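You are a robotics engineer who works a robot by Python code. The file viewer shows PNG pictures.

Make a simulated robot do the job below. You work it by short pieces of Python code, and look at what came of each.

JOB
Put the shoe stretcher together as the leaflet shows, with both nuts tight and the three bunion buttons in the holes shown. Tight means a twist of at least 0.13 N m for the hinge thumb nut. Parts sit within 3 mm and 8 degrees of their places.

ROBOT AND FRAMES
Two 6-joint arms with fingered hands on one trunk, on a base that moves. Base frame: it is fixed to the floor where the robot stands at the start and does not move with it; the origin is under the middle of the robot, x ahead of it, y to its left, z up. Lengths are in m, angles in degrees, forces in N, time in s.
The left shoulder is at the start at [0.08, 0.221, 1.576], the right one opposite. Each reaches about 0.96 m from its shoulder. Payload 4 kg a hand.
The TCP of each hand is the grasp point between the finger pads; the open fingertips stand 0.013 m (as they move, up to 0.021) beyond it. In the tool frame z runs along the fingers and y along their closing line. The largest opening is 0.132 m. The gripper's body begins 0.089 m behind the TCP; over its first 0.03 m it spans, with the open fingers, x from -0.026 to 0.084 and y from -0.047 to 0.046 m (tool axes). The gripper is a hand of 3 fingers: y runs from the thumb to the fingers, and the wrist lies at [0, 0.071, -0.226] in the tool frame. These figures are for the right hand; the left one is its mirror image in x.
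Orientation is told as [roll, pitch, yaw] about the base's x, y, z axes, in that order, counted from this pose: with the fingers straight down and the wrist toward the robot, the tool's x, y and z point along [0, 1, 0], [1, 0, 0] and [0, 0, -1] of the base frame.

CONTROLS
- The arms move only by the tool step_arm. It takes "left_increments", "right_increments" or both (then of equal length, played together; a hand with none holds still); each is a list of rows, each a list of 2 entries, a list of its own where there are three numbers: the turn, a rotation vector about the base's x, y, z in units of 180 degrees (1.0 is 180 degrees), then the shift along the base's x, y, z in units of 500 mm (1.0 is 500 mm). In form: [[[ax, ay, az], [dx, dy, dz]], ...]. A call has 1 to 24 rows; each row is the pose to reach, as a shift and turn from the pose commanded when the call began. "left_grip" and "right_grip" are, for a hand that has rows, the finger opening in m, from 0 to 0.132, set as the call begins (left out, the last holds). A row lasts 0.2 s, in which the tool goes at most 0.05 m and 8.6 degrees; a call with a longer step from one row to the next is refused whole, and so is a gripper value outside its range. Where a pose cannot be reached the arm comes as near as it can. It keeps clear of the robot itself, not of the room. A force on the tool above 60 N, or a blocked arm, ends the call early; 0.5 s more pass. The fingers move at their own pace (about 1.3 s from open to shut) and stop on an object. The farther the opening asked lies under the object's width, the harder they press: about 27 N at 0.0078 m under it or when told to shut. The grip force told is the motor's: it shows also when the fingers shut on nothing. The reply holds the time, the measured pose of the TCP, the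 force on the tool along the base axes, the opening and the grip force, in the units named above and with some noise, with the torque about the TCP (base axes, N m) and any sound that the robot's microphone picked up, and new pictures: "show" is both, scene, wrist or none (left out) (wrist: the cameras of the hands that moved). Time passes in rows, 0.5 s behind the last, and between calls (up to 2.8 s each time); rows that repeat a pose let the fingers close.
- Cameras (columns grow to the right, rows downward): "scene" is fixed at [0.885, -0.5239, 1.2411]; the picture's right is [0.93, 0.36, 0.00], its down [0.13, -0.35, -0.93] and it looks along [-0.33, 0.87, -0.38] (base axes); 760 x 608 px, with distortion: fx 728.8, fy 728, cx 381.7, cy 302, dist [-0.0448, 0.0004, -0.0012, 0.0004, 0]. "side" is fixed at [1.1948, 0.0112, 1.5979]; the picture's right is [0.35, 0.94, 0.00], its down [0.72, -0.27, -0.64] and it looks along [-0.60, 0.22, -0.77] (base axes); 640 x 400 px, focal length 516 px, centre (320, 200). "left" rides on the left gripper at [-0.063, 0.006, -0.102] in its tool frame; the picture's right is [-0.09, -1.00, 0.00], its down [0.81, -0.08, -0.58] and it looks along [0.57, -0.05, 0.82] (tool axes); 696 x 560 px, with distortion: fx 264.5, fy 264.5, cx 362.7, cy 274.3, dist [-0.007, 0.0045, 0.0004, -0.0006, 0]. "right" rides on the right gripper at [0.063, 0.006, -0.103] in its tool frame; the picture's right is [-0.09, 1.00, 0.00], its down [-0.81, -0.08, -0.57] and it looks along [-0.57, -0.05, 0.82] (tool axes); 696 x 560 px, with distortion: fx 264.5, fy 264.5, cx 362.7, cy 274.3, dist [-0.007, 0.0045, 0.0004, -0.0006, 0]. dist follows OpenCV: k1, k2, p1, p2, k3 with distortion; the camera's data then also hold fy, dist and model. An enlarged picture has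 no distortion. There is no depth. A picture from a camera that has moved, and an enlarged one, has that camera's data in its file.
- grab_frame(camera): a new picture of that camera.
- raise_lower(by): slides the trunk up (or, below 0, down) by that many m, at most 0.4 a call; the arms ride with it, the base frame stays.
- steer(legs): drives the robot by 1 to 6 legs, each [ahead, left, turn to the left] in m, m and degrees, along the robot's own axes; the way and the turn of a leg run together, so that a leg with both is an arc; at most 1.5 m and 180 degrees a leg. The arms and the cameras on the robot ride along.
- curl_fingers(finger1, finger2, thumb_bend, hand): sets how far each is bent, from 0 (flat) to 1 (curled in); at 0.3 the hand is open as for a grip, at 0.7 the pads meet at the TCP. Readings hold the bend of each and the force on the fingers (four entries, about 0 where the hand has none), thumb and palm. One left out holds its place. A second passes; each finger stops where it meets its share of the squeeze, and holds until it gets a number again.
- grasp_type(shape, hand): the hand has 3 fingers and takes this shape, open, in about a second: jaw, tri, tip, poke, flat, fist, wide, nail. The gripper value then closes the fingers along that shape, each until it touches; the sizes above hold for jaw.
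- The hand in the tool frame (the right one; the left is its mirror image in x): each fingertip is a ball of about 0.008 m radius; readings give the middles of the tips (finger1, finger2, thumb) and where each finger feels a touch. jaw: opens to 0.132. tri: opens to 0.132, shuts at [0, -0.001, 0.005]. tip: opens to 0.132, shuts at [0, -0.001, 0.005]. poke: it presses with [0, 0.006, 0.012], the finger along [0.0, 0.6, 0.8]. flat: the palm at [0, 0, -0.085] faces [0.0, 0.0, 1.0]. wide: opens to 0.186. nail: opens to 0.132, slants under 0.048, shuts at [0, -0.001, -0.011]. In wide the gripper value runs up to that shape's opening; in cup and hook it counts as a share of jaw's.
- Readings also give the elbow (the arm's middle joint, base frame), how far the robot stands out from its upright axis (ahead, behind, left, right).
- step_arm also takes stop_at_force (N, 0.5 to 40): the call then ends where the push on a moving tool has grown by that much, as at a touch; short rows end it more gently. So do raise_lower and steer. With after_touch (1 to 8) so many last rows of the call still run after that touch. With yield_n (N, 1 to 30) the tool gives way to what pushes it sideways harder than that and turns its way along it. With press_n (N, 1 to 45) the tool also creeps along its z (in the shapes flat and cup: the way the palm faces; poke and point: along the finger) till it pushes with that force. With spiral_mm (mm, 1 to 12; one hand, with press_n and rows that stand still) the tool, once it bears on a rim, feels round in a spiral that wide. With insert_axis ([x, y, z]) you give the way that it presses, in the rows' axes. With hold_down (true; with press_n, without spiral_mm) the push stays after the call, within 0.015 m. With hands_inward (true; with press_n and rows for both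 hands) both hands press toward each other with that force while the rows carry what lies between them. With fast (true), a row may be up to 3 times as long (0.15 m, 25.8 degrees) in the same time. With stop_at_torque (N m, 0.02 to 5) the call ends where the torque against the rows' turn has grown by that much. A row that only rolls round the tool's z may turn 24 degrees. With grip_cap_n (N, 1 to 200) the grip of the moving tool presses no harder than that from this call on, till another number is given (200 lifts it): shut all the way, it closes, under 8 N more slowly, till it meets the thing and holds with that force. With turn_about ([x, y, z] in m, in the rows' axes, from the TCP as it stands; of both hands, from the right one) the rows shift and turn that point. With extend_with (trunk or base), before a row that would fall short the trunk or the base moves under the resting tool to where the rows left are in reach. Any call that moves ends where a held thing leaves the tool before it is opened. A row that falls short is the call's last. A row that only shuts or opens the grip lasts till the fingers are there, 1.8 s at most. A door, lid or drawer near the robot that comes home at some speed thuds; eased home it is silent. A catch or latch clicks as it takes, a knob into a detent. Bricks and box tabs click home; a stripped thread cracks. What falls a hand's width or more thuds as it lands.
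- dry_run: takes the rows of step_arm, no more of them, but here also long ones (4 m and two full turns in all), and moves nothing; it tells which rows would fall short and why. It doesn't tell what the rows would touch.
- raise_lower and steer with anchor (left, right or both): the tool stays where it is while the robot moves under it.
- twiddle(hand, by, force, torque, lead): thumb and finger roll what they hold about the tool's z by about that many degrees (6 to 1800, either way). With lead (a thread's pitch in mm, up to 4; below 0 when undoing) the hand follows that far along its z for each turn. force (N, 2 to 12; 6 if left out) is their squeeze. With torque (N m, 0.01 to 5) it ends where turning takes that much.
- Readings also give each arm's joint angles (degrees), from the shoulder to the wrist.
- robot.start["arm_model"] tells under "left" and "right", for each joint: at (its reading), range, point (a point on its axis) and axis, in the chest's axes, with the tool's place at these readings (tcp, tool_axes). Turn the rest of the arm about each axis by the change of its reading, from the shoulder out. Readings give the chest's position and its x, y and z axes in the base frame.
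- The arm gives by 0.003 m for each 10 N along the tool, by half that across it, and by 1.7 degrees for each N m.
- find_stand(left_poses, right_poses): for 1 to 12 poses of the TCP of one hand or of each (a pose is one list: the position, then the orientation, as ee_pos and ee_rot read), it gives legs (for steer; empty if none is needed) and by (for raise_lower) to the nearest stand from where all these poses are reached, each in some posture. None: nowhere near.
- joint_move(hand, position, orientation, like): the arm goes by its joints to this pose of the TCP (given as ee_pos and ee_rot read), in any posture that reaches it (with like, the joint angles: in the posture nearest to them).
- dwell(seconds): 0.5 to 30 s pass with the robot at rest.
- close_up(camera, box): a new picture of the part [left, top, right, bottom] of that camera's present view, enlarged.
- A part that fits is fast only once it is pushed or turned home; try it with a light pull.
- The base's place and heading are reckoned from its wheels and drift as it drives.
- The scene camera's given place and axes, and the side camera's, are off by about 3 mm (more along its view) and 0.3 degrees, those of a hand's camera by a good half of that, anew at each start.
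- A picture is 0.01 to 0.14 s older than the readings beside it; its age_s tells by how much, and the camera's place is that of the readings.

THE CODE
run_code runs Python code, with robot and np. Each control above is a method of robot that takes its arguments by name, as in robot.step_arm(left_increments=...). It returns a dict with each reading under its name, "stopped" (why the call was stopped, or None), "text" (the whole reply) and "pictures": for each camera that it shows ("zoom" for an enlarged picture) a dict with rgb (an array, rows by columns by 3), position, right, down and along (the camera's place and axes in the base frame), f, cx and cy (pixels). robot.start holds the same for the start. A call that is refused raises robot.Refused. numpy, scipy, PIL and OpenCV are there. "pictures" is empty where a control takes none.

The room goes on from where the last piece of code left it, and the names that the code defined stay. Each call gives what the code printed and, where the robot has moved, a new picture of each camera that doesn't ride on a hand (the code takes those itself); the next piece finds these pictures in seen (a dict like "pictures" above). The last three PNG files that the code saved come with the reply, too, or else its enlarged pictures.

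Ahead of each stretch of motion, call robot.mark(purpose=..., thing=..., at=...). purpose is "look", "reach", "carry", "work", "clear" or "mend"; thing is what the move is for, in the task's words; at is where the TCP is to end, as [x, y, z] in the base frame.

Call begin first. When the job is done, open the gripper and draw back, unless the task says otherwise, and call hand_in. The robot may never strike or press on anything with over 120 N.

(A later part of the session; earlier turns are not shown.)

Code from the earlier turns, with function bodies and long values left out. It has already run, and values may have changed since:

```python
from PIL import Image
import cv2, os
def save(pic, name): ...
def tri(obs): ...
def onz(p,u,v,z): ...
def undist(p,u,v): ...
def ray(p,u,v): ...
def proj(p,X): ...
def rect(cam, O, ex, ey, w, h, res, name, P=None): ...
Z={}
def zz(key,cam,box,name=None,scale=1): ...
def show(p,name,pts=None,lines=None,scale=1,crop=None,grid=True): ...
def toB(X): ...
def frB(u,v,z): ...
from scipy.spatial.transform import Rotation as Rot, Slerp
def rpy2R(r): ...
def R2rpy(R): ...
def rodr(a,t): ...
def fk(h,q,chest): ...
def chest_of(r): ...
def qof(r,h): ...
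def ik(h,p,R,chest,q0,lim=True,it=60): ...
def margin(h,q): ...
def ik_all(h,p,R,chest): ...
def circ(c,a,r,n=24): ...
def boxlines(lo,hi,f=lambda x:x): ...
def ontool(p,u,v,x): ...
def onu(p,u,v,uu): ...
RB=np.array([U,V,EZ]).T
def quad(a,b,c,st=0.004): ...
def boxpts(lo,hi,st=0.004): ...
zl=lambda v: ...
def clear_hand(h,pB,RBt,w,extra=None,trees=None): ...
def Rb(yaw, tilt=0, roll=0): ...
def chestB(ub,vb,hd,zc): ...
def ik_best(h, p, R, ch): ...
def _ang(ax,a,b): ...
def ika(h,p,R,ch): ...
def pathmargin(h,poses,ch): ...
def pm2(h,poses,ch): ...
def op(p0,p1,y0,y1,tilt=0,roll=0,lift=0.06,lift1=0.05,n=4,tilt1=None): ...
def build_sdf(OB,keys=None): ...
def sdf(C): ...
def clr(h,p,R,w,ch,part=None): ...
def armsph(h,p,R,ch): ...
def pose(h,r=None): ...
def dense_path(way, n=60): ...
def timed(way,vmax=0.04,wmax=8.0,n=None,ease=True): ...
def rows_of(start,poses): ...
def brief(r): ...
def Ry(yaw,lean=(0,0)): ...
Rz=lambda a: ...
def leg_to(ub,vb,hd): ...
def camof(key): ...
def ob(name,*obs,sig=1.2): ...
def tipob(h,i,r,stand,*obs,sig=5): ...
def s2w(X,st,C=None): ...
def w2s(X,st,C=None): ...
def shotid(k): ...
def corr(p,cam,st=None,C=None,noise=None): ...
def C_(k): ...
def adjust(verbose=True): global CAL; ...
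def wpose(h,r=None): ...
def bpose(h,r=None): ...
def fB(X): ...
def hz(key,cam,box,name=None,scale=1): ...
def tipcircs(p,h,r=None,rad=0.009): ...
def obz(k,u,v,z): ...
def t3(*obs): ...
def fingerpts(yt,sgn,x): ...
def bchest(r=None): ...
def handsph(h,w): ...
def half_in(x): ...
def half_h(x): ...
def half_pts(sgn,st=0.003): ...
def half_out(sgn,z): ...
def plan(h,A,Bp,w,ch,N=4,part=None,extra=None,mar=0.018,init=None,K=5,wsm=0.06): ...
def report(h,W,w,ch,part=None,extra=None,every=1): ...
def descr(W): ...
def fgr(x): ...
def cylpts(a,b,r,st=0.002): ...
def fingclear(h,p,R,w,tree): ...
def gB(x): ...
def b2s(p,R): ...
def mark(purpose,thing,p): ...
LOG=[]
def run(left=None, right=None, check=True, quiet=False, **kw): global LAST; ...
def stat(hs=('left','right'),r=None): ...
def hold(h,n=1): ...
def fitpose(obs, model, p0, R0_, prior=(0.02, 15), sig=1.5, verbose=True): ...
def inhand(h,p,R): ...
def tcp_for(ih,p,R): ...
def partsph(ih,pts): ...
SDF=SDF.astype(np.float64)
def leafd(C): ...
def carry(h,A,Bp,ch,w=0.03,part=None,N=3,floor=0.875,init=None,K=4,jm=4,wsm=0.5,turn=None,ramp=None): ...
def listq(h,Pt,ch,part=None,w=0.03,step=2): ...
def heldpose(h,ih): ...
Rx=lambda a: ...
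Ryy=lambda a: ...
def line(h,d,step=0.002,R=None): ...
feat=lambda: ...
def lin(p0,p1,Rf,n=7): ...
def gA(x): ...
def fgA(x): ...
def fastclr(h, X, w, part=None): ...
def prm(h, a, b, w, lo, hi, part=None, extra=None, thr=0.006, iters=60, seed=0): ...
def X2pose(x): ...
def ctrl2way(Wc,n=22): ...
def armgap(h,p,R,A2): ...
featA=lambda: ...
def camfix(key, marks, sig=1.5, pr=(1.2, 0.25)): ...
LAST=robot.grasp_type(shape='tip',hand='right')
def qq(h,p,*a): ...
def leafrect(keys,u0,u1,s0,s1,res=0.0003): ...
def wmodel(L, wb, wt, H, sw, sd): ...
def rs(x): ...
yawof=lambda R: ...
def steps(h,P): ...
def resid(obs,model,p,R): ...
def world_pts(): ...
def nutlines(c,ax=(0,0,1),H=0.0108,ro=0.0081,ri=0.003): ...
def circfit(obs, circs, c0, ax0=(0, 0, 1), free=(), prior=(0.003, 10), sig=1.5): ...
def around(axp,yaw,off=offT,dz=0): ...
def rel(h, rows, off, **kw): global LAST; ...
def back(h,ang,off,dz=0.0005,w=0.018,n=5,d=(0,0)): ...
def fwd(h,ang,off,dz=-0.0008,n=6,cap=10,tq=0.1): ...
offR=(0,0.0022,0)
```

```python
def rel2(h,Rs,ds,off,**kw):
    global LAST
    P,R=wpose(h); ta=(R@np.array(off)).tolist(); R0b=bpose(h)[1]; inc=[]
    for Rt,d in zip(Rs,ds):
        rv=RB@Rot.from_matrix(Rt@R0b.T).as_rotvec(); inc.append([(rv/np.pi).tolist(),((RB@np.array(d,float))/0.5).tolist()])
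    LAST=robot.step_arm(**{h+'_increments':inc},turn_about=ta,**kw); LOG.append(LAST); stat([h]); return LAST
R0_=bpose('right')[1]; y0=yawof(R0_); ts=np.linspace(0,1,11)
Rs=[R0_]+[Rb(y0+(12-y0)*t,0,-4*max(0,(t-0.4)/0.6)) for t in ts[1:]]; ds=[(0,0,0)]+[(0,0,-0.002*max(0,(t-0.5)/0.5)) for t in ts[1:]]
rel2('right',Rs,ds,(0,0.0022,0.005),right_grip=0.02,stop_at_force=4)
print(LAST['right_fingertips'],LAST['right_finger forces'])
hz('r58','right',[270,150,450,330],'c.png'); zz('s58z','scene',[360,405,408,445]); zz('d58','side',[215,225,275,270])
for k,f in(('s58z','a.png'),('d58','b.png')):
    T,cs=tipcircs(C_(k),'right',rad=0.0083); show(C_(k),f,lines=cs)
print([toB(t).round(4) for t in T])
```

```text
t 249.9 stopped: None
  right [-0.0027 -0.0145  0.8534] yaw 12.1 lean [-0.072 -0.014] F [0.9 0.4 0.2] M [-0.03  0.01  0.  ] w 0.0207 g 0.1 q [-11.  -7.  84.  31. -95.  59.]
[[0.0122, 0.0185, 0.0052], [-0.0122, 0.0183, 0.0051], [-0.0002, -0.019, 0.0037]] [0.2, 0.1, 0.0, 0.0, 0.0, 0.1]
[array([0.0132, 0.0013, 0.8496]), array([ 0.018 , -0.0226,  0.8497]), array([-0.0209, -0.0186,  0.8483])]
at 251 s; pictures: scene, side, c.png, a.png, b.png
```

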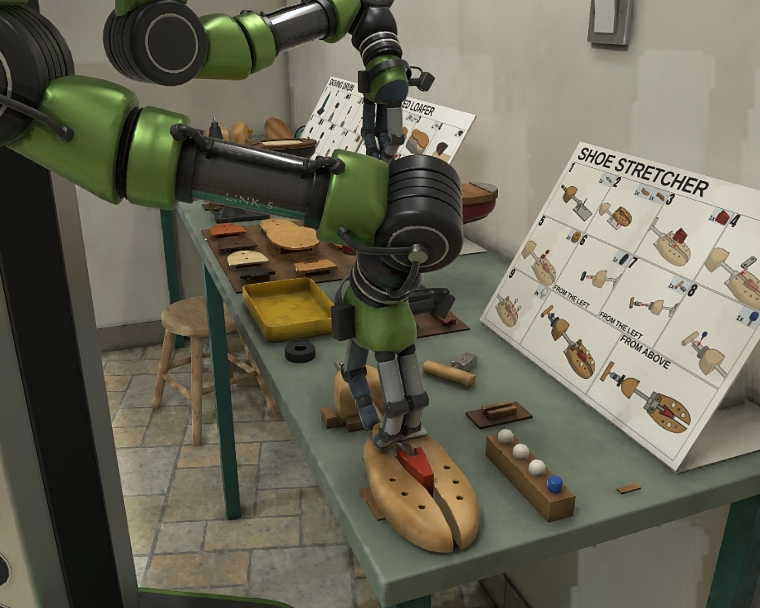

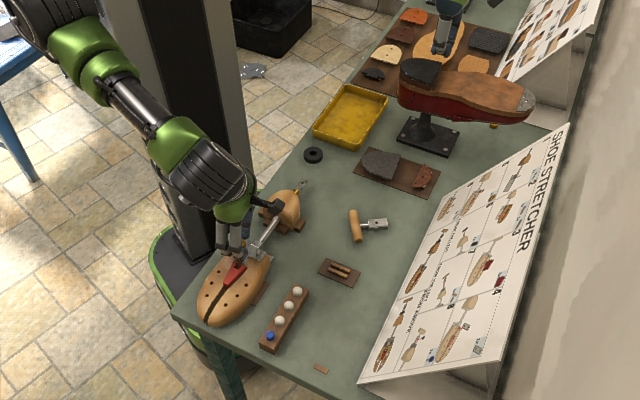

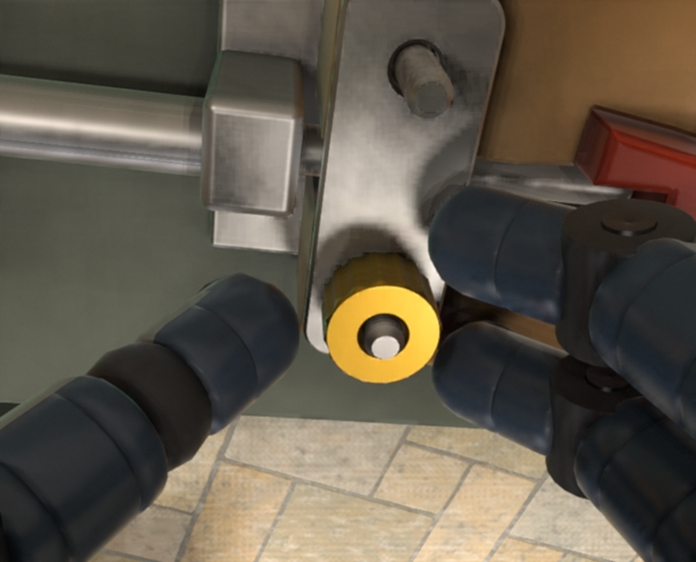

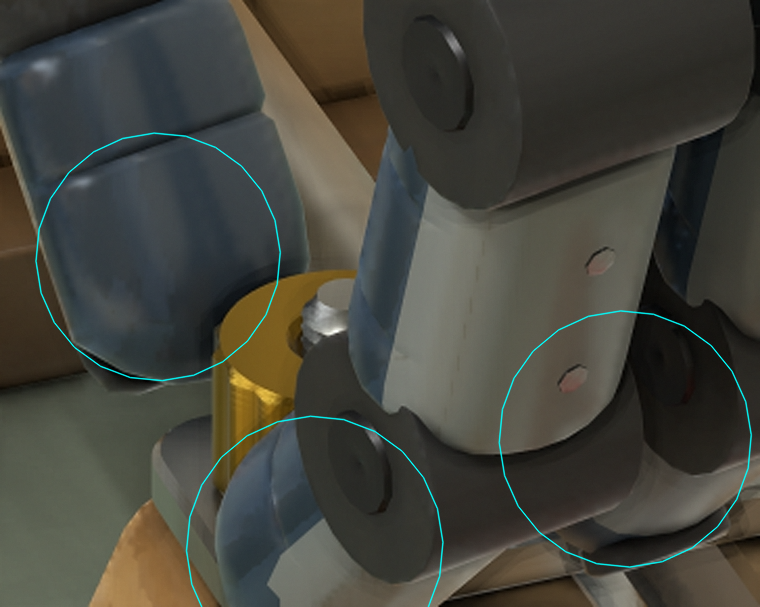

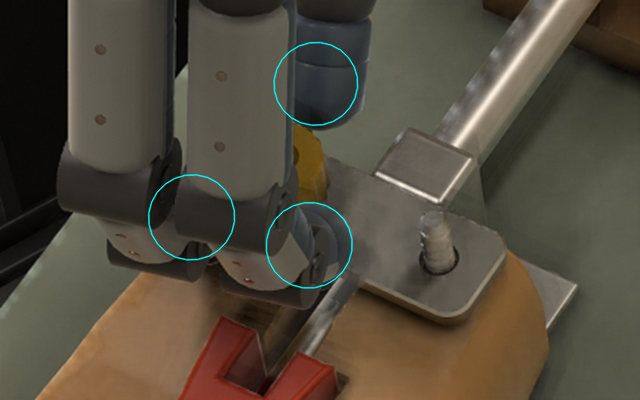

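```python
rel('right',[(0,(0,0,0))]*6+[(-3*i,(0,0,0)) for i in range(1,16)],(0,0.0022,0.005),grip_cap_n=27,stop_at_torque=0.17,right_grip=0.0)
print(LAST['right_fingertips'],LAST['right_finger forces'])
hz('r59','right',[270,150,450,330],'c.png'); zz('s59z','scene',[360,405,408,445],'a.png')
```

```text
t 259.6 stopped: None
  right [-0.0043 -0.0108  0.8556] yaw -32.4 lean [-0.065  0.041] F [-6.9  0.6  2.8] M [-0.04  0.01  0.13] w 0.006 g 26.7 q [-11. -13.  90.  37. -70.  95.]
[[0.0118, 0.0143, 0.0044], [-0.0112, 0.0075, 0.0046], [-0.0005, -0.0036, 0.0008]] [12.6, 16.3, 0.1, 0.0, 28.2, 0.0]
at 260 s; pictures: scene, side, c.png, a.png
```

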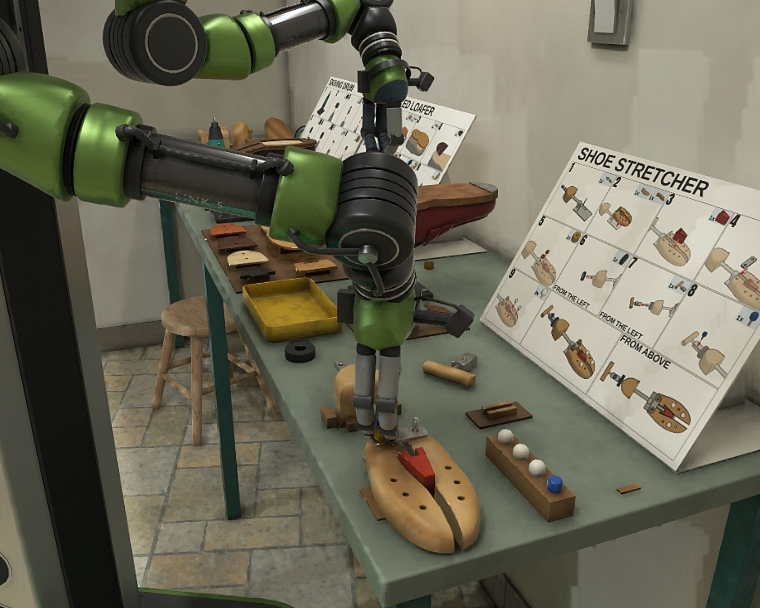

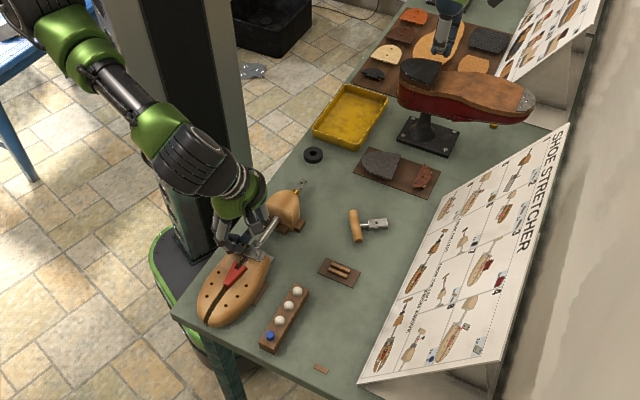

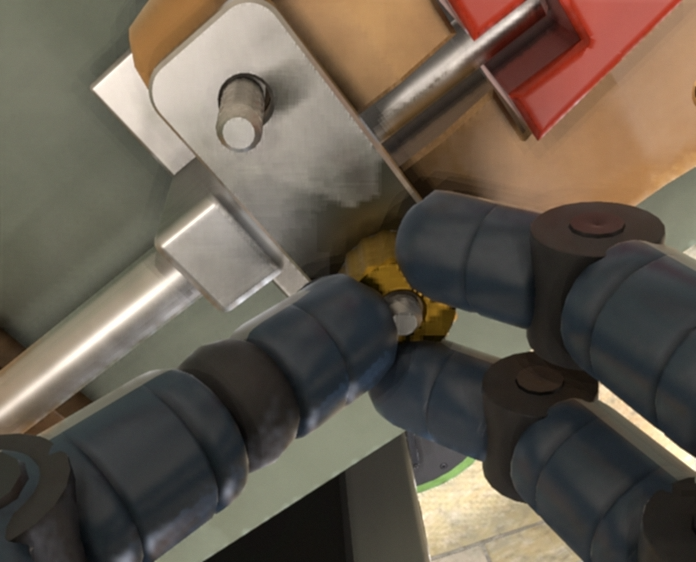

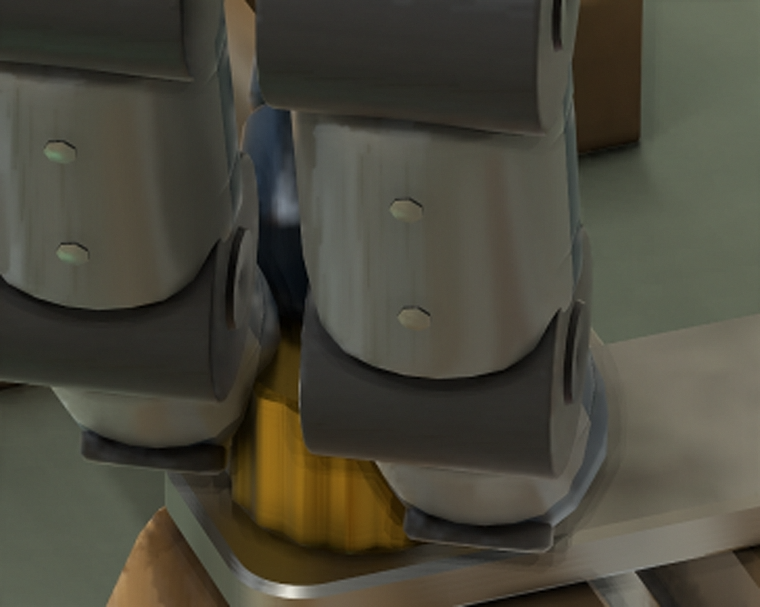

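```python
print(LAST['text'])
zz('s59','scene',[355,410,410,454]); zz('d59','side',[215,225,275,270])
for k,f in(('s59','a.png'),('d59','b.png'),('r59','c.png')):
    T,cs=tipcircs(C_(k),'right',rad=0.0083); show(C_(k),f,lines=cs)
print([toB(t).round(4) for t in T]); print(obz('r59',403,323,0.8561),obz('r59',240,133,0.8561))
```

```text
time: 259.6
left_ee_pos: [0.4828, 0.5235, 1.0256]
left_ee_rot: [0.1, 0.1, 137.9]
left_force: [0.3, -0.3, -0.2]
left_moment: [-0.05, -0.02, -0.02]
left_gripper_width: 0.0001
left_grasp_force: 26.9
left_shape: jaw
left_bend: [0.74, 0.74, 0.72]
left_finger forces: [0.1, 0.1, 0.0, 0.1, 0.1, 0.0]
left_fingertips: [[-0.0127, -0.0024, 0.0031], [0.0121, -0.001, 0.0029], [-0.0002, 0.0013, 0.0015]]
left_joint angles: [47.0, -15.0, 0.0, 119.1, 41.6, -110.1, 88.3]
left_elbow: [0.2731, 0.2683, 1.2034]
right_ee_pos: [0.6579, 0.0731, 0.8557]
right_ee_rot: [0.0, -4.4, -79.4]
right_force: [-4.2, 5.5, 2.8]
right_moment: [-0.02, 0.04, 0.13]
right_gripper_width: 0.006
right_grasp_force: 26.7
right_shape: tip
right_bend: [0.67, 0.7, 0.76]
right_finger forces: [12.6, 16.3, 0.1, 0.0, 28.2, 0.0]
right_fingertips: [[0.0118, 0.0143, 0.0044], [-0.0112, 0.0075, 0.0046], [-0.0005, -0.0036, 0.0008]]
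right_touch: [[0.0071, 0.0125, 0.0122], [-0.0069, 0.0056, 0.0129], [0.0021, -0.0025, 0.0074]]
right_joint angles: [-10.9, -12.7, 0.0, 89.5, 36.6, -70.2, 94.9]
right_elbow: [0.3786, -0.1244, 1.2055]
right joints allow a turn about the tool's z of: [50.0, -100.0]
trunk travel left (down, up): [-0.828, 0.012]
robot x, y, heading: [0.2802, 0.0823, 15.5]
stands out: [0.448, 0.29, 0.495, 0.303]
chest position: [0.2826, 0.089, 1.5757]
chest axes: [[0.9642, 0.2652, -0.0005], [-0.2652, 0.9642, -0.0011], [0.0001, 0.0012, 1.0]]
[array([ 0.0144, -0.0086,  0.8523]), array([-0.0037, -0.0244,  0.8516]), array([-0.0075, -0.0093,  0.8545])]
[ 0.0013 -0.0117  0.8561] [0.0017 0.0243 0.8561]
at 262 s; pictures: a.png, b.png, c.png
```

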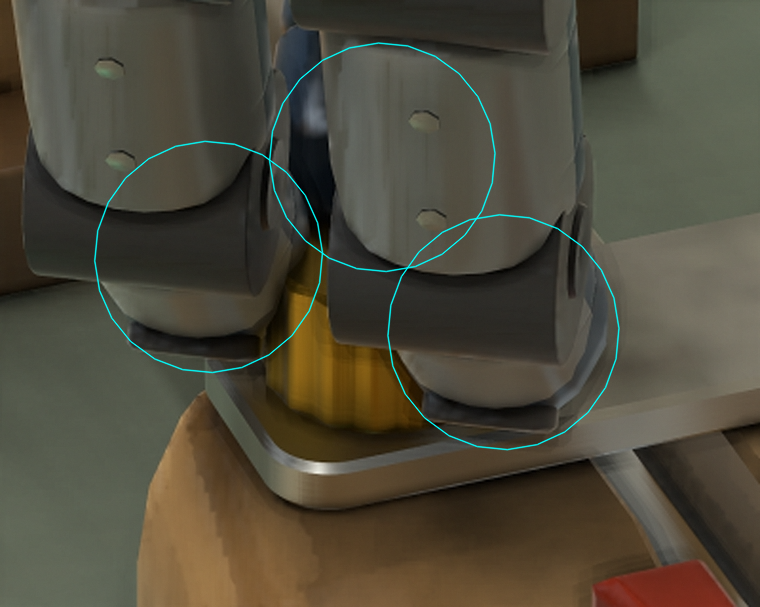

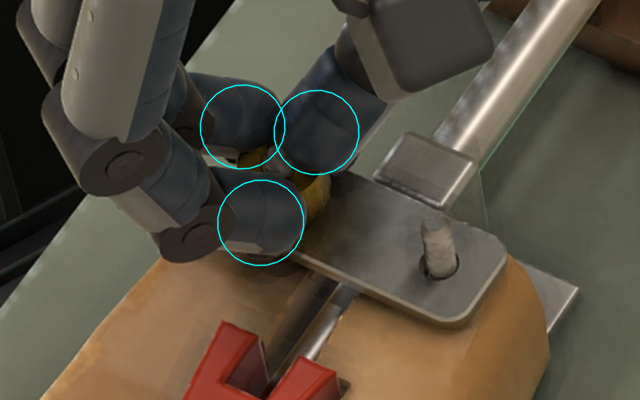

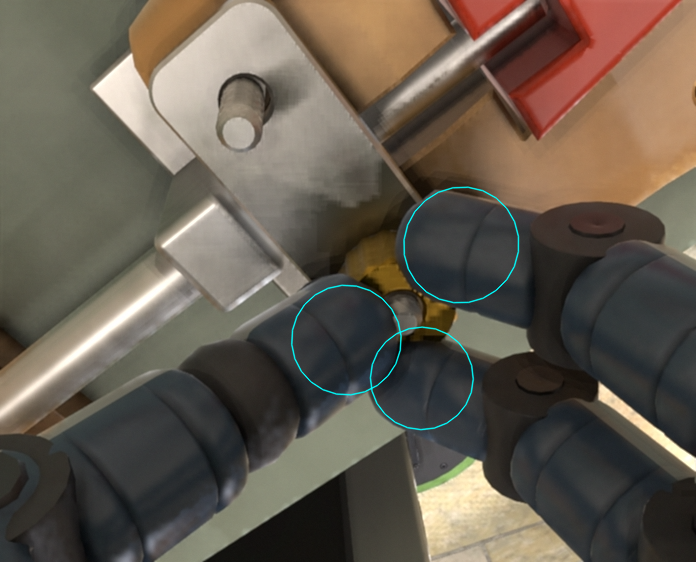

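```python
zz('s60a','scene',[372,424,394,442],'a.png')
rel('right',[(-2,(0,0,0)),(-4,(0,0,0))]+[(-6,(0,0,0))]*6,(0.001,0.005,0.008),stop_at_torque=0.1)
print([l for l in LAST['text'].split('\n') if l.startswith('right_') and ('force' in l or 'moment' in l or 'touch' in l or 'tips' in l)])
zz('s60b','scene',[372,424,394,442],'b.png'); hz('r60','right',[335,200,415,280],'c.png')
```

```text
t 267.2 stopped: None
  right [-0.0034 -0.0102  0.8559] yaw -38.6 lean [-0.056  0.045] F [-7.2  0.6  3.8] M [-0.02  0.05  0.18] w 0.006 g 27.7 q [-11. -13.  90.  37. -66. 100.]
['right_force: [-4.4, 5.7, 3.8]', 'right_mean force: [-3.9, 6.77, 3.63]', 'right_moment: [0.02, 0.05, 0.18]', 'right_grasp_force: 27.7', 'right_finger forces: [13.2, 16.1, 0.1, 0.0, 29.3, 0.1]', 'right_fingertips: [[0.0118, 0.0143, 0.0044], [-0.0112, 0.0075, 0.0046], [-0.0005, -0.0036, 0.0008]]', 'right_touch: [[0.0066, 0.012, 0.0122], [-0.0067, 0.0067, 0.0124], [0.0015, -0.0033, 0.0069]]']
at 268 s; pictures: scene, side, a.png, b.png, c.png
```

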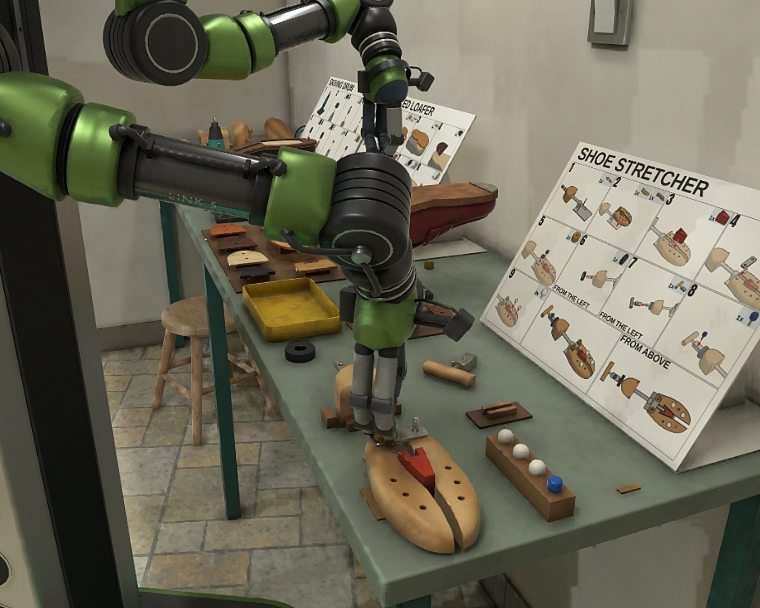

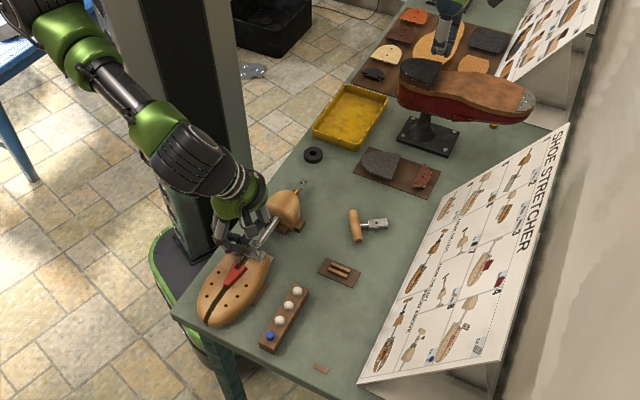

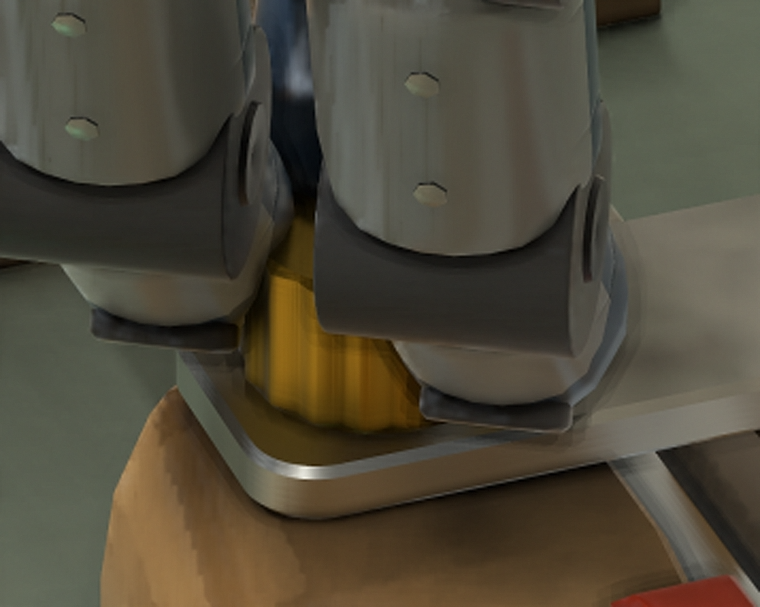

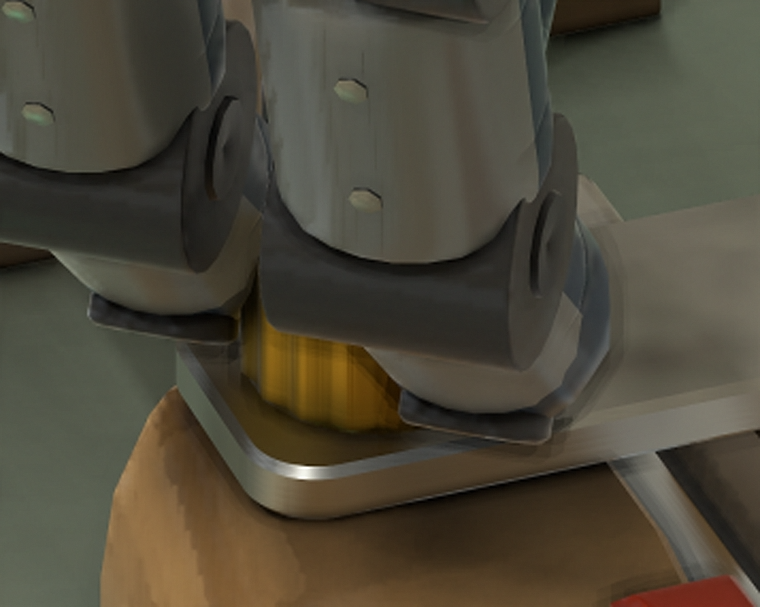

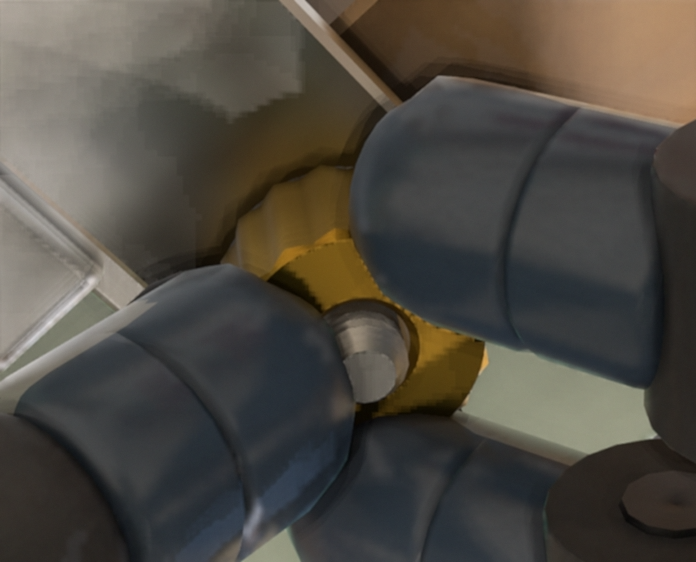

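```python
rel('right',[(-2.5*i,(0,0,0)) for i in range(1,7)]+[(-15,(0,0,0))]*2,(0.001,0.005,0.008),stop_at_torque=0.07)
print([l for l in LAST['text'].split('\n') if l.startswith('right_') and ('force' in l or 'moment' in l or 'touch' in l or 'tips' in l)])
zz('s61b','scene',[372,424,394,442],'b.png'); hz('r61','right',[335,200,415,280],'c.png'); show(Z['r60'],'a.png')
```

```text
t 271.8 stopped: None
  right [-0.0038 -0.0097  0.8552] yaw -53.4 lean [-0.038  0.061] F [-7.3  1.2  3.2] M [-0.04  0.03  0.21] w 0.0059 g 27.2 q [-12. -15.  91.  34. -57. 114.]
['right_force: [-4.1, 6.2, 3.2]', 'right_mean force: [-4.16, 6.26, 3.09]', 'right_moment: [-0.01, 0.05, 0.21]', 'right_grasp_force: 27.2', 'right_finger forces: [14.9, 18.3, 0.0, 0.0, 28.4, 0.0]', 'right_fingertips: [[0.0118, 0.0143, 0.0044], [-0.0125, 0.0079, 0.0048], [-0.0005, -0.0036, 0.0008]]', 'right_touch: [[0.0067, 0.0119, 0.0134], [-0.0071, 0.0057, 0.0131], [0.0022, -0.0036, 0.0074]]']
at 272 s; pictures: scene, side, b.png, c.png, a.png
```

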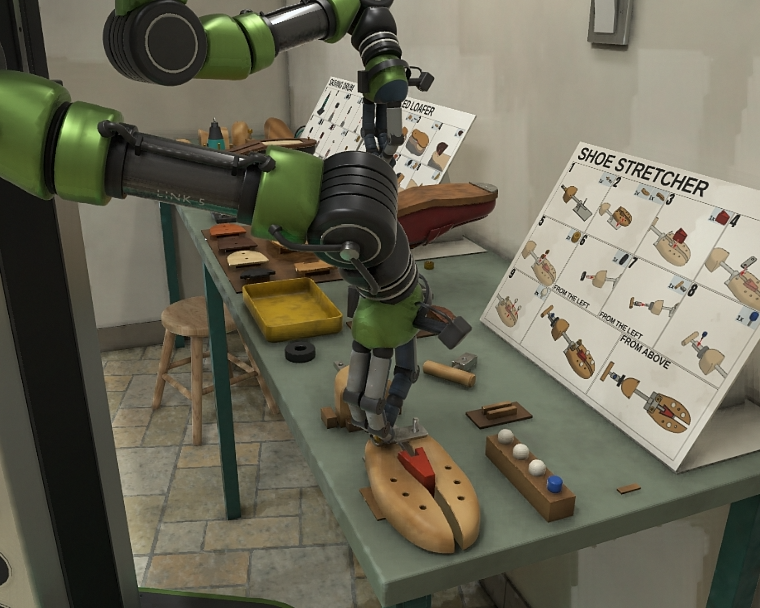

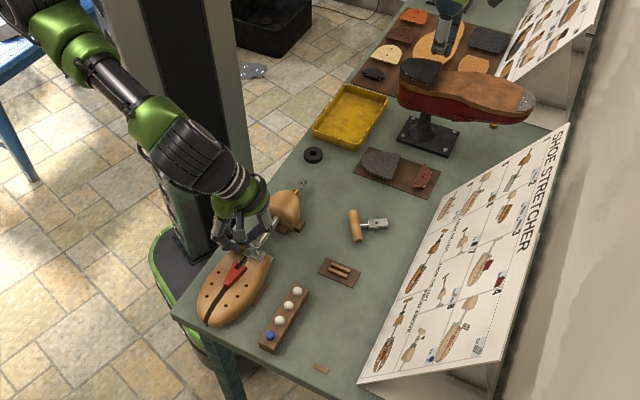

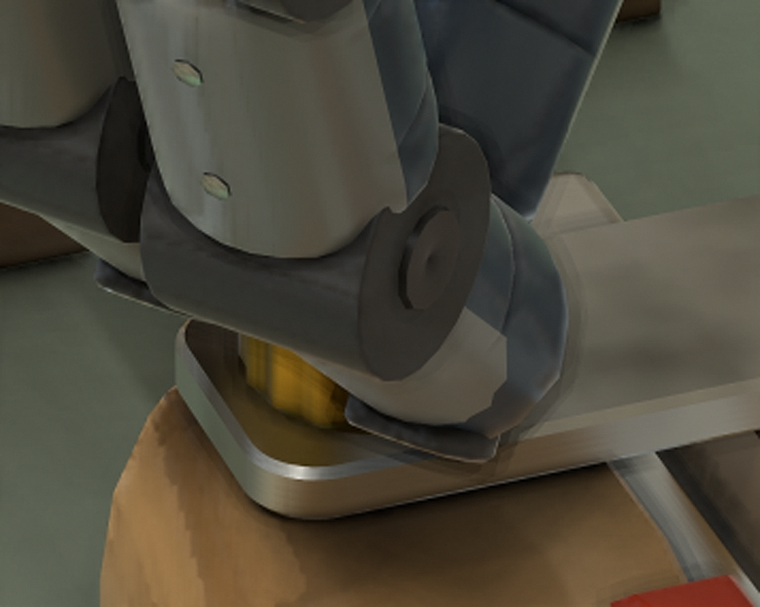

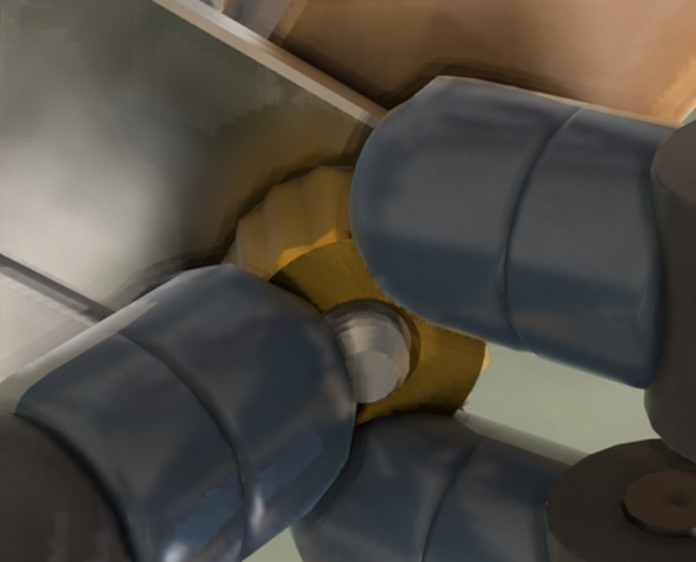

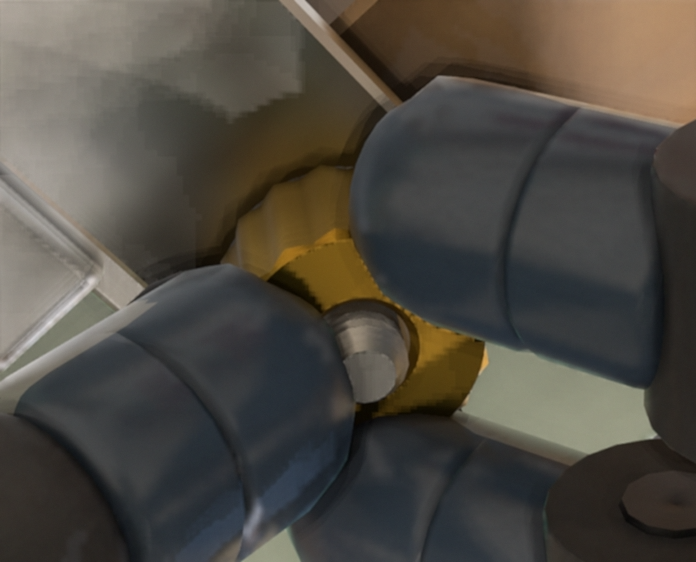

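```python
ch=bchest(); p0,R0_=bpose('right')
pk=(np.array([0.215,0.085,0.915]),Rb(-70))
w=[(p0,R0_),(p0+[0.002,-0.001,0.003],R0_),(p0+[0.003,-0.001,0.028],R0_),(np.array([0.05,0.01,0.90]),Rb(-57,0,-2)),pk]
PR=[(p0+[0.001,0,0],R0_)]*2+timed(w,0.035,7); listq('right',PR,ch,w=0.022,step=2)
A2,_=armsph('right',*pk,ch); S=handsph('right',0.03); A2=np.vstack([A2,np.c_[pk[0]+S[:,:3]@pk[1].T,S[:,3]]])
print([round(armgap('left',np.array([0,0.0225,0.86]),Rb(y),A2),3) for y in(-30,0,30,60,120,160)])
mark('clear','first thumb nut',pk[0])
run(right=PR,right_grip=0.022,grip_cap_n=8)
zz('s62','scene',[355,400,445,475],'a.png'); zz('d62','side',[170,240,310,335],'b.png'); zz('s62z','scene',[360,405,408,445],'c.png')
```

```text
0 [-0.003 -0.01   0.855] yaw -53 [-0.04  0.06] [-12. -14.  91.  33. -57. 115.] low 0.840 clr 0.020
2 [-0.001 -0.011  0.869] yaw -53 [-0.04  0.06] [-12. -15.  94.  33. -59. 116.] low 0.853 clr 0.020
4 [0.035 0.004 0.898] yaw -56 [-0.02  0.04] [ -5. -13.  97.  34. -65. 114.] low 0.883 clr 0.020
6 [0.093 0.029 0.906] yaw -60 [-0.01  0.02] [  3.  -7.  93.  35. -68. 112.] low 0.892 clr 0.020
8 [0.151 0.054 0.912] yaw -65 [-0.01  0.01] [  8.  -0.  86.  36. -69. 111.] low 0.898 clr 0.020
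10 [0.202 0.079 0.915] yaw -69 [-0.  0.] [ 12.   7.  78.  37. -68. 110.] low 0.901 clr 0.020
11 [0.215 0.085 0.915] yaw -70 [ 0. -0.] [ 13.   9.  76.  37. -67. 110.] low 0.901 clr 0.020
[np.float64(0.031), np.float64(0.035), np.float64(0.056), np.float64(0.088), np.float64(0.104), np.float64(0.14)]
t 277.1 stopped: None
  right [0.2182 0.0829 0.915 ] yaw -70.3 lean [-0.012  0.001] F [-0.9  0.4  0.7] M [ 0.01 -0.04  0.05] w 0.0234 g 0.0 q [ 13.   8.  77.  37. -67. 110.]
at 278 s; pictures: scene, side, a.png, b.png, c.png
```

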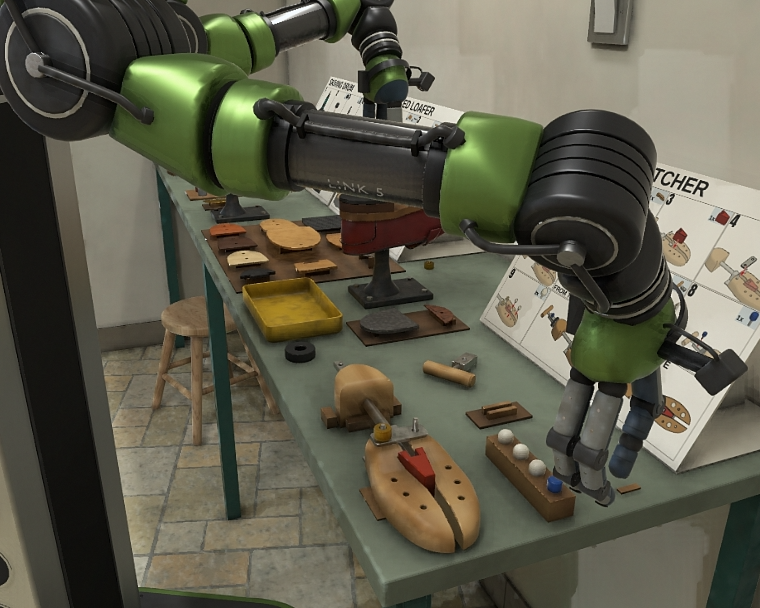

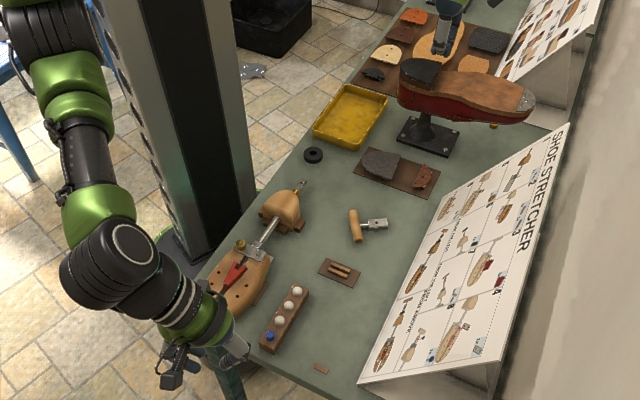

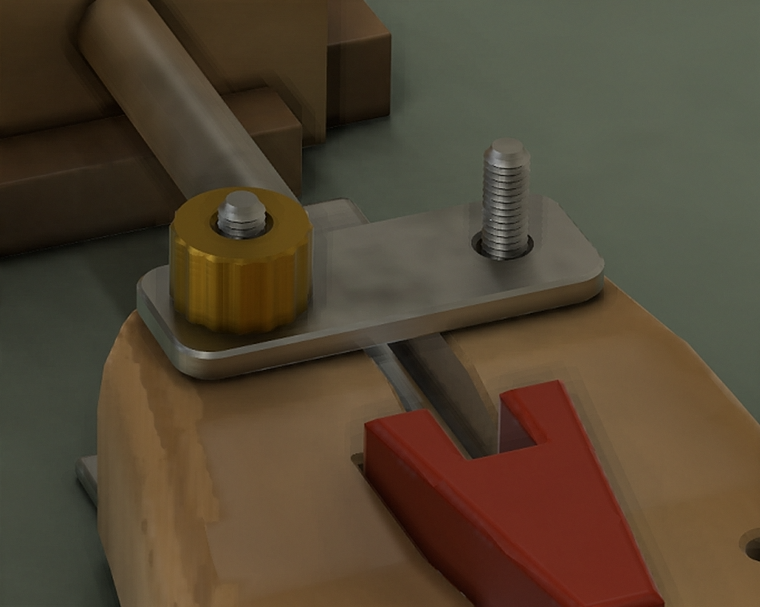

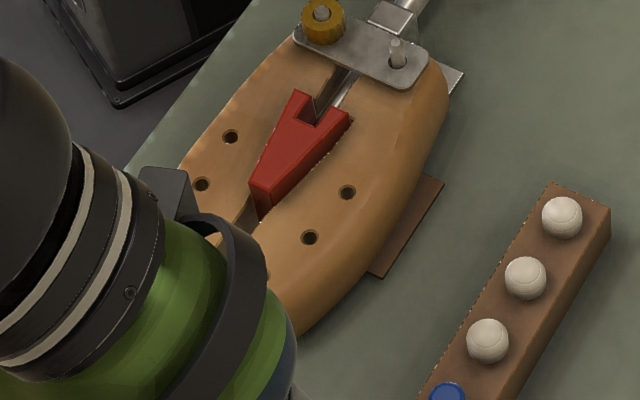

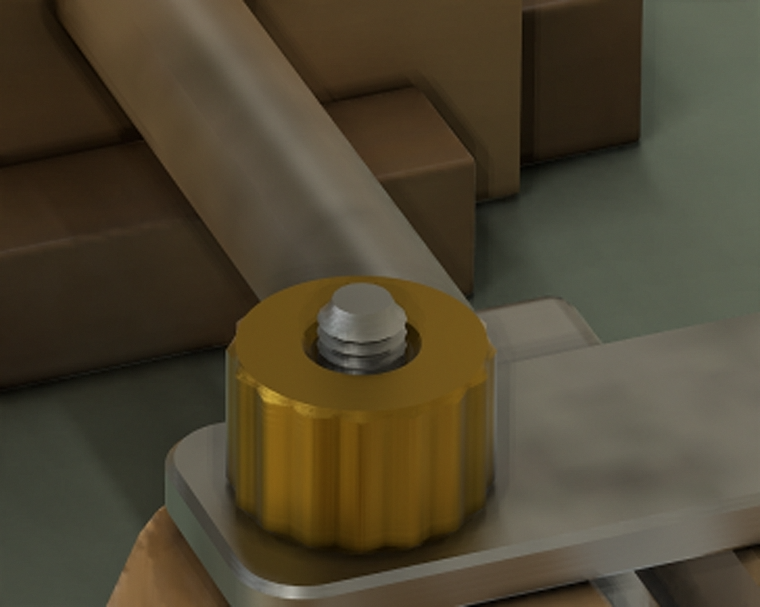

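```python
zz('s63','scene',[330,150,510,300],'a.png'); zz('d63','side',[385,0,585,160],'b.png'); hz('l63','left',[0,0,696,560],'c.png')
```

```text
at 281 s; pictures: a.png, b.png, c.png
```

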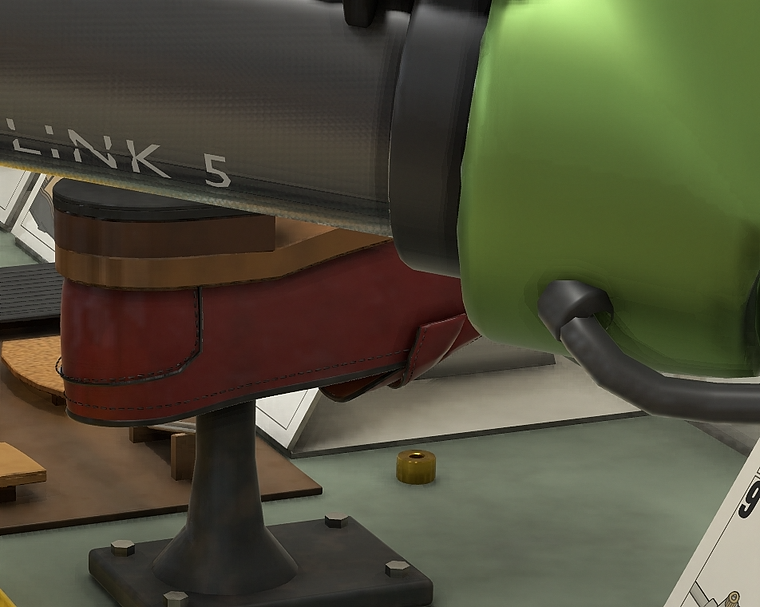

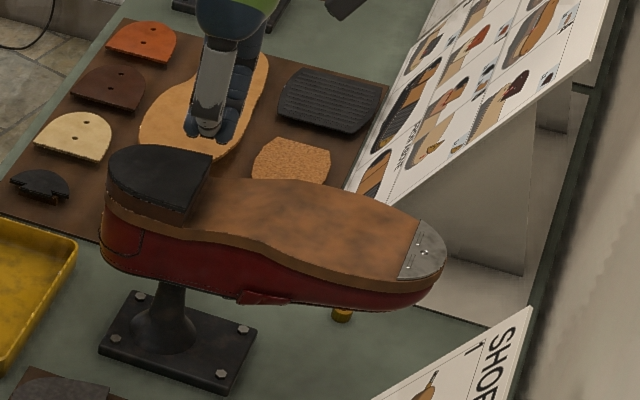

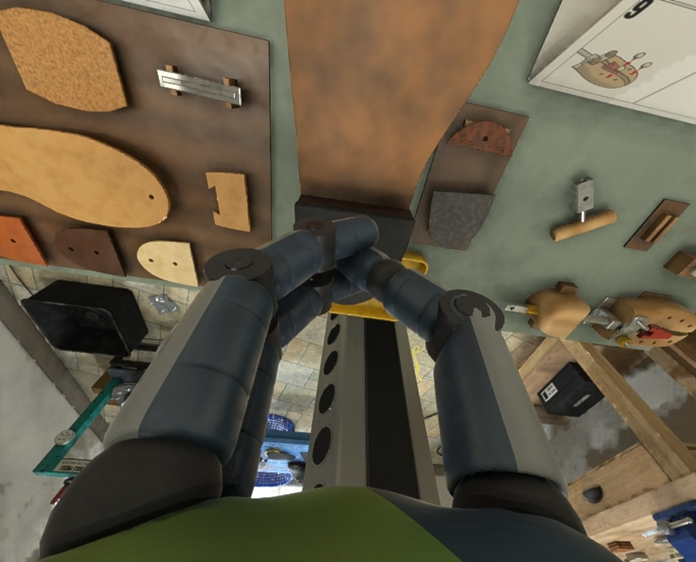

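```python
print(SDF.shape)
G=np.argwhere(SDF<0.0015)*0.004+np.array([-0.8,0,0.79])
G=G[(G[:,2]>0.806)&(G[:,0]<-0.38)&(G[:,1]<0.46)]
def ovl(k,name,G):
    c=C_(k); im=np.asarray(Z[k]['rgb']).astype(np.uint8).copy(); m=np.zeros(im.shape[:2],np.uint8)
    W=fB(np.zeros(3))+G@RB.T; d=(W-c['position'])@np.array(c['along']); W=W[d>0.02]; d=d[d>0.02]
    q=proj(c,W)
    for (u,v),dd in zip(q,d):
        if -50<u<im.shape[1]+50 and -50<v<im.shape[0]+50: cv2.circle(m,(int(u),int(v)),max(1,int(c['f']*0.0025/dd)),255,-1)
    m=cv2.morphologyEx(m,cv2.MORPH_CLOSE,np.ones((5,5),np.uint8)); cs,_=cv2.findContours(m,cv2.RETR_LIST,cv2.CHAIN_APPROX_NONE)
    cv2.drawContours(im,cs,-1,(0,255,255),1); Image.fromarray(im).save(name)
ovl('s63','a.png',G); ovl('d63','b.png',G); ovl('l63','c.png',G[G[:,2]<1.0])
zz('s63n','scene',[415,252,445,276]); zz('d63n','side',[478,116,508,135])
n2,r=t3(('s63',416,456),('d63',342,309)); print(n2,r)
print(obz('s63',416,456,0.8114))
```

```text
(175, 125, 115)
[-0.555   0.3006  0.812 ] [0.2, 0.2]
[-0.5569  0.3014  0.8114]
at 283 s; pictures: a.png, b.png, c.png
```

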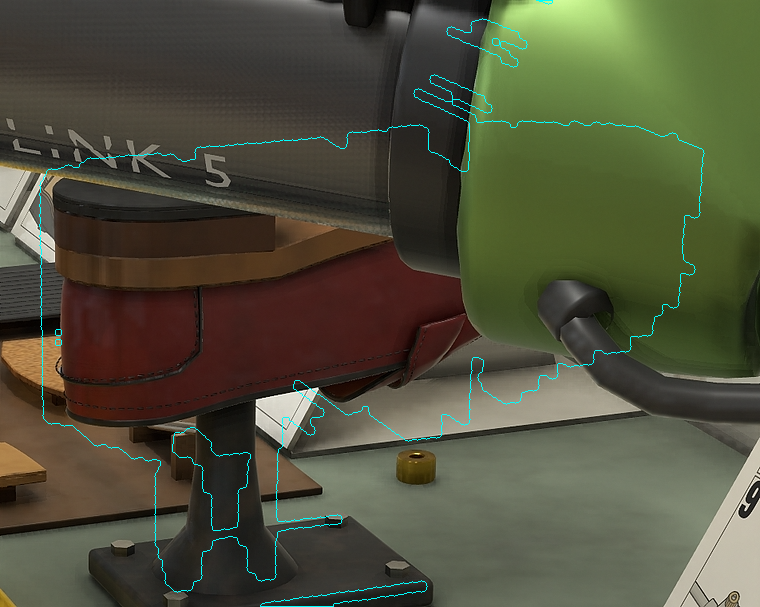

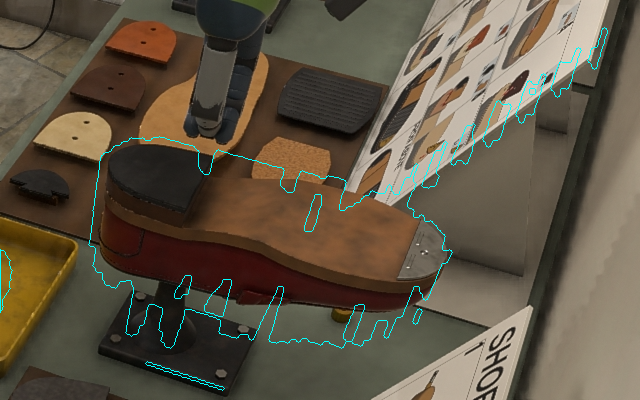

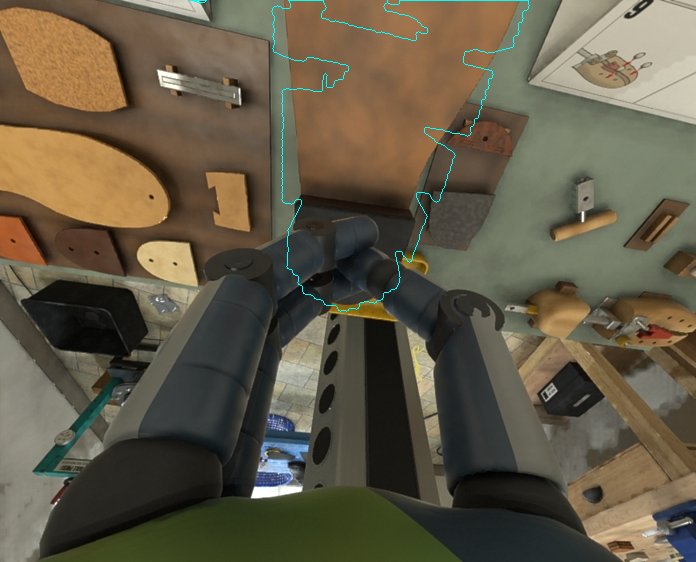

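```python
n2=np.array([-0.556,0.301,0.8114]); ch=bchest()
S=handsph('left',0.02)
for yaw in(262,268,274,280):
    for tl,rl in((0,0),(0,3),(2,0),(-2,0),(0,-3)):
        R=Rb(yaw,tl,rl); out=[]
        for z in(0.814,0.84,0.87,0.9,0.94,0.98):
            p=np.array([n2[0],n2[1],z])-R@[0,0.002,0]; d,q=clr('left',p,R,0.02,ch)
            d=d.copy(); 
            if z<0.83: d[[13,14,28,29,43,44,12,27,42]]=1
            i=d.argmin(); out.append('%.0f(%d)'%(d[i]*1000,i))
        print(yaw,tl,rl,out,qq('left',p,yaw,tl,rl))
```

```text
262 0 0 ['1(53)', '12(52)', '13(51)', '20(70)', '20(70)', '20(70)'] [50, -3, 100, 21, -63, 146]
262 0 3 ['6(53)', '12(52)', '12(51)', '20(70)', '20(70)', '20(70)'] [51, -4, 101, 24, -60, 144]
262 2 0 ['-1(53)', '12(53)', '16(51)', '20(70)', '20(70)', '20(70)'] [51, -2, 99, 23, -64, 146]
262 -2 0 ['2(53)', '8(52)', '9(51)', '20(70)', '20(70)', '20(70)'] [49, -3, 101, 19, -62, 147]
262 0 -3 ['-4(53)', '9(53)', '13(51)', '20(70)', '20(70)', '20(70)'] [49, -1, 99, 19, -66, 148]
268 0 0 ['7(53)', '13(52)', '13(51)', '20(70)', '20(70)', '20(70)'] [49, -3, 100, 17, -61, 154]
268 0 3 ['12(52)', '12(52)', '12(51)', '20(70)', '20(70)', '20(70)'] [49, -5, 102, 19, -58, 152]
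268 2 0 ['6(53)', '16(45)', '17(51)', '20(70)', '20(70)', '20(70)'] [50, -3, 100, 19, -62, 153]
268 -2 0 ['8(53)', '8(52)', '9(51)', '20(70)', '20(70)', '20(70)'] [48, -4, 101, 14, -60, 154]
268 0 -3 ['2(53)', '14(51)', '14(51)', '20(70)', '20(70)', '20(70)'] [48, -1, 99, 15, -64, 155]
274 0 0 ['13(53)', '14(52)', '14(51)', '20(70)', '20(70)', '20(70)'] [48, -4, 101, 12, -59, 161]
274 0 3 ['12(52)', '12(52)', '12(51)', '20(70)', '20(70)', '20(70)'] [48, -5, 102, 14, -56, 160]
274 2 0 ['11(45)', '14(45)', '18(51)', '20(70)', '20(70)', '20(70)'] [49, -3, 100, 14, -60, 160]
274 -2 0 ['9(52)', '9(52)', '10(51)', '20(70)', '20(70)', '20(70)'] [46, -4, 101, 9, -58, 162]
274 0 -3 ['8(53)', '15(51)', '15(51)', '20(70)', '20(70)', '20(70)'] [47, -2, 100, 10, -62, 163]
280 0 0 ['12(45)', '15(52)', '15(51)', '20(70)', '20(70)', '20(70)'] [47, -4, 101, 7, -58, 170]
280 0 3 ['12(52)', '12(52)', '13(51)', '20(70)', '20(70)', '20(70)'] [47, -6, 102, 8, -54, 169]
280 2 0 ['9(45)', '12(45)', '19(51)', '20(70)', '20(70)', '20(70)'] [48, -4, 101, 9, -58, 169]
280 -2 0 ['9(59)', '11(52)', '11(51)', '19(19)', '20(70)', '20(70)'] [45, -4, 101, 4, -58, 171]
280 0 -3 ['11(45)', '13(45)', '17(51)', '20(70)', '20(70)', '20(70)'] [46, -2, 100, 6, -61, 170]
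at 283 s; pictures: none, as the robot has not moved
```

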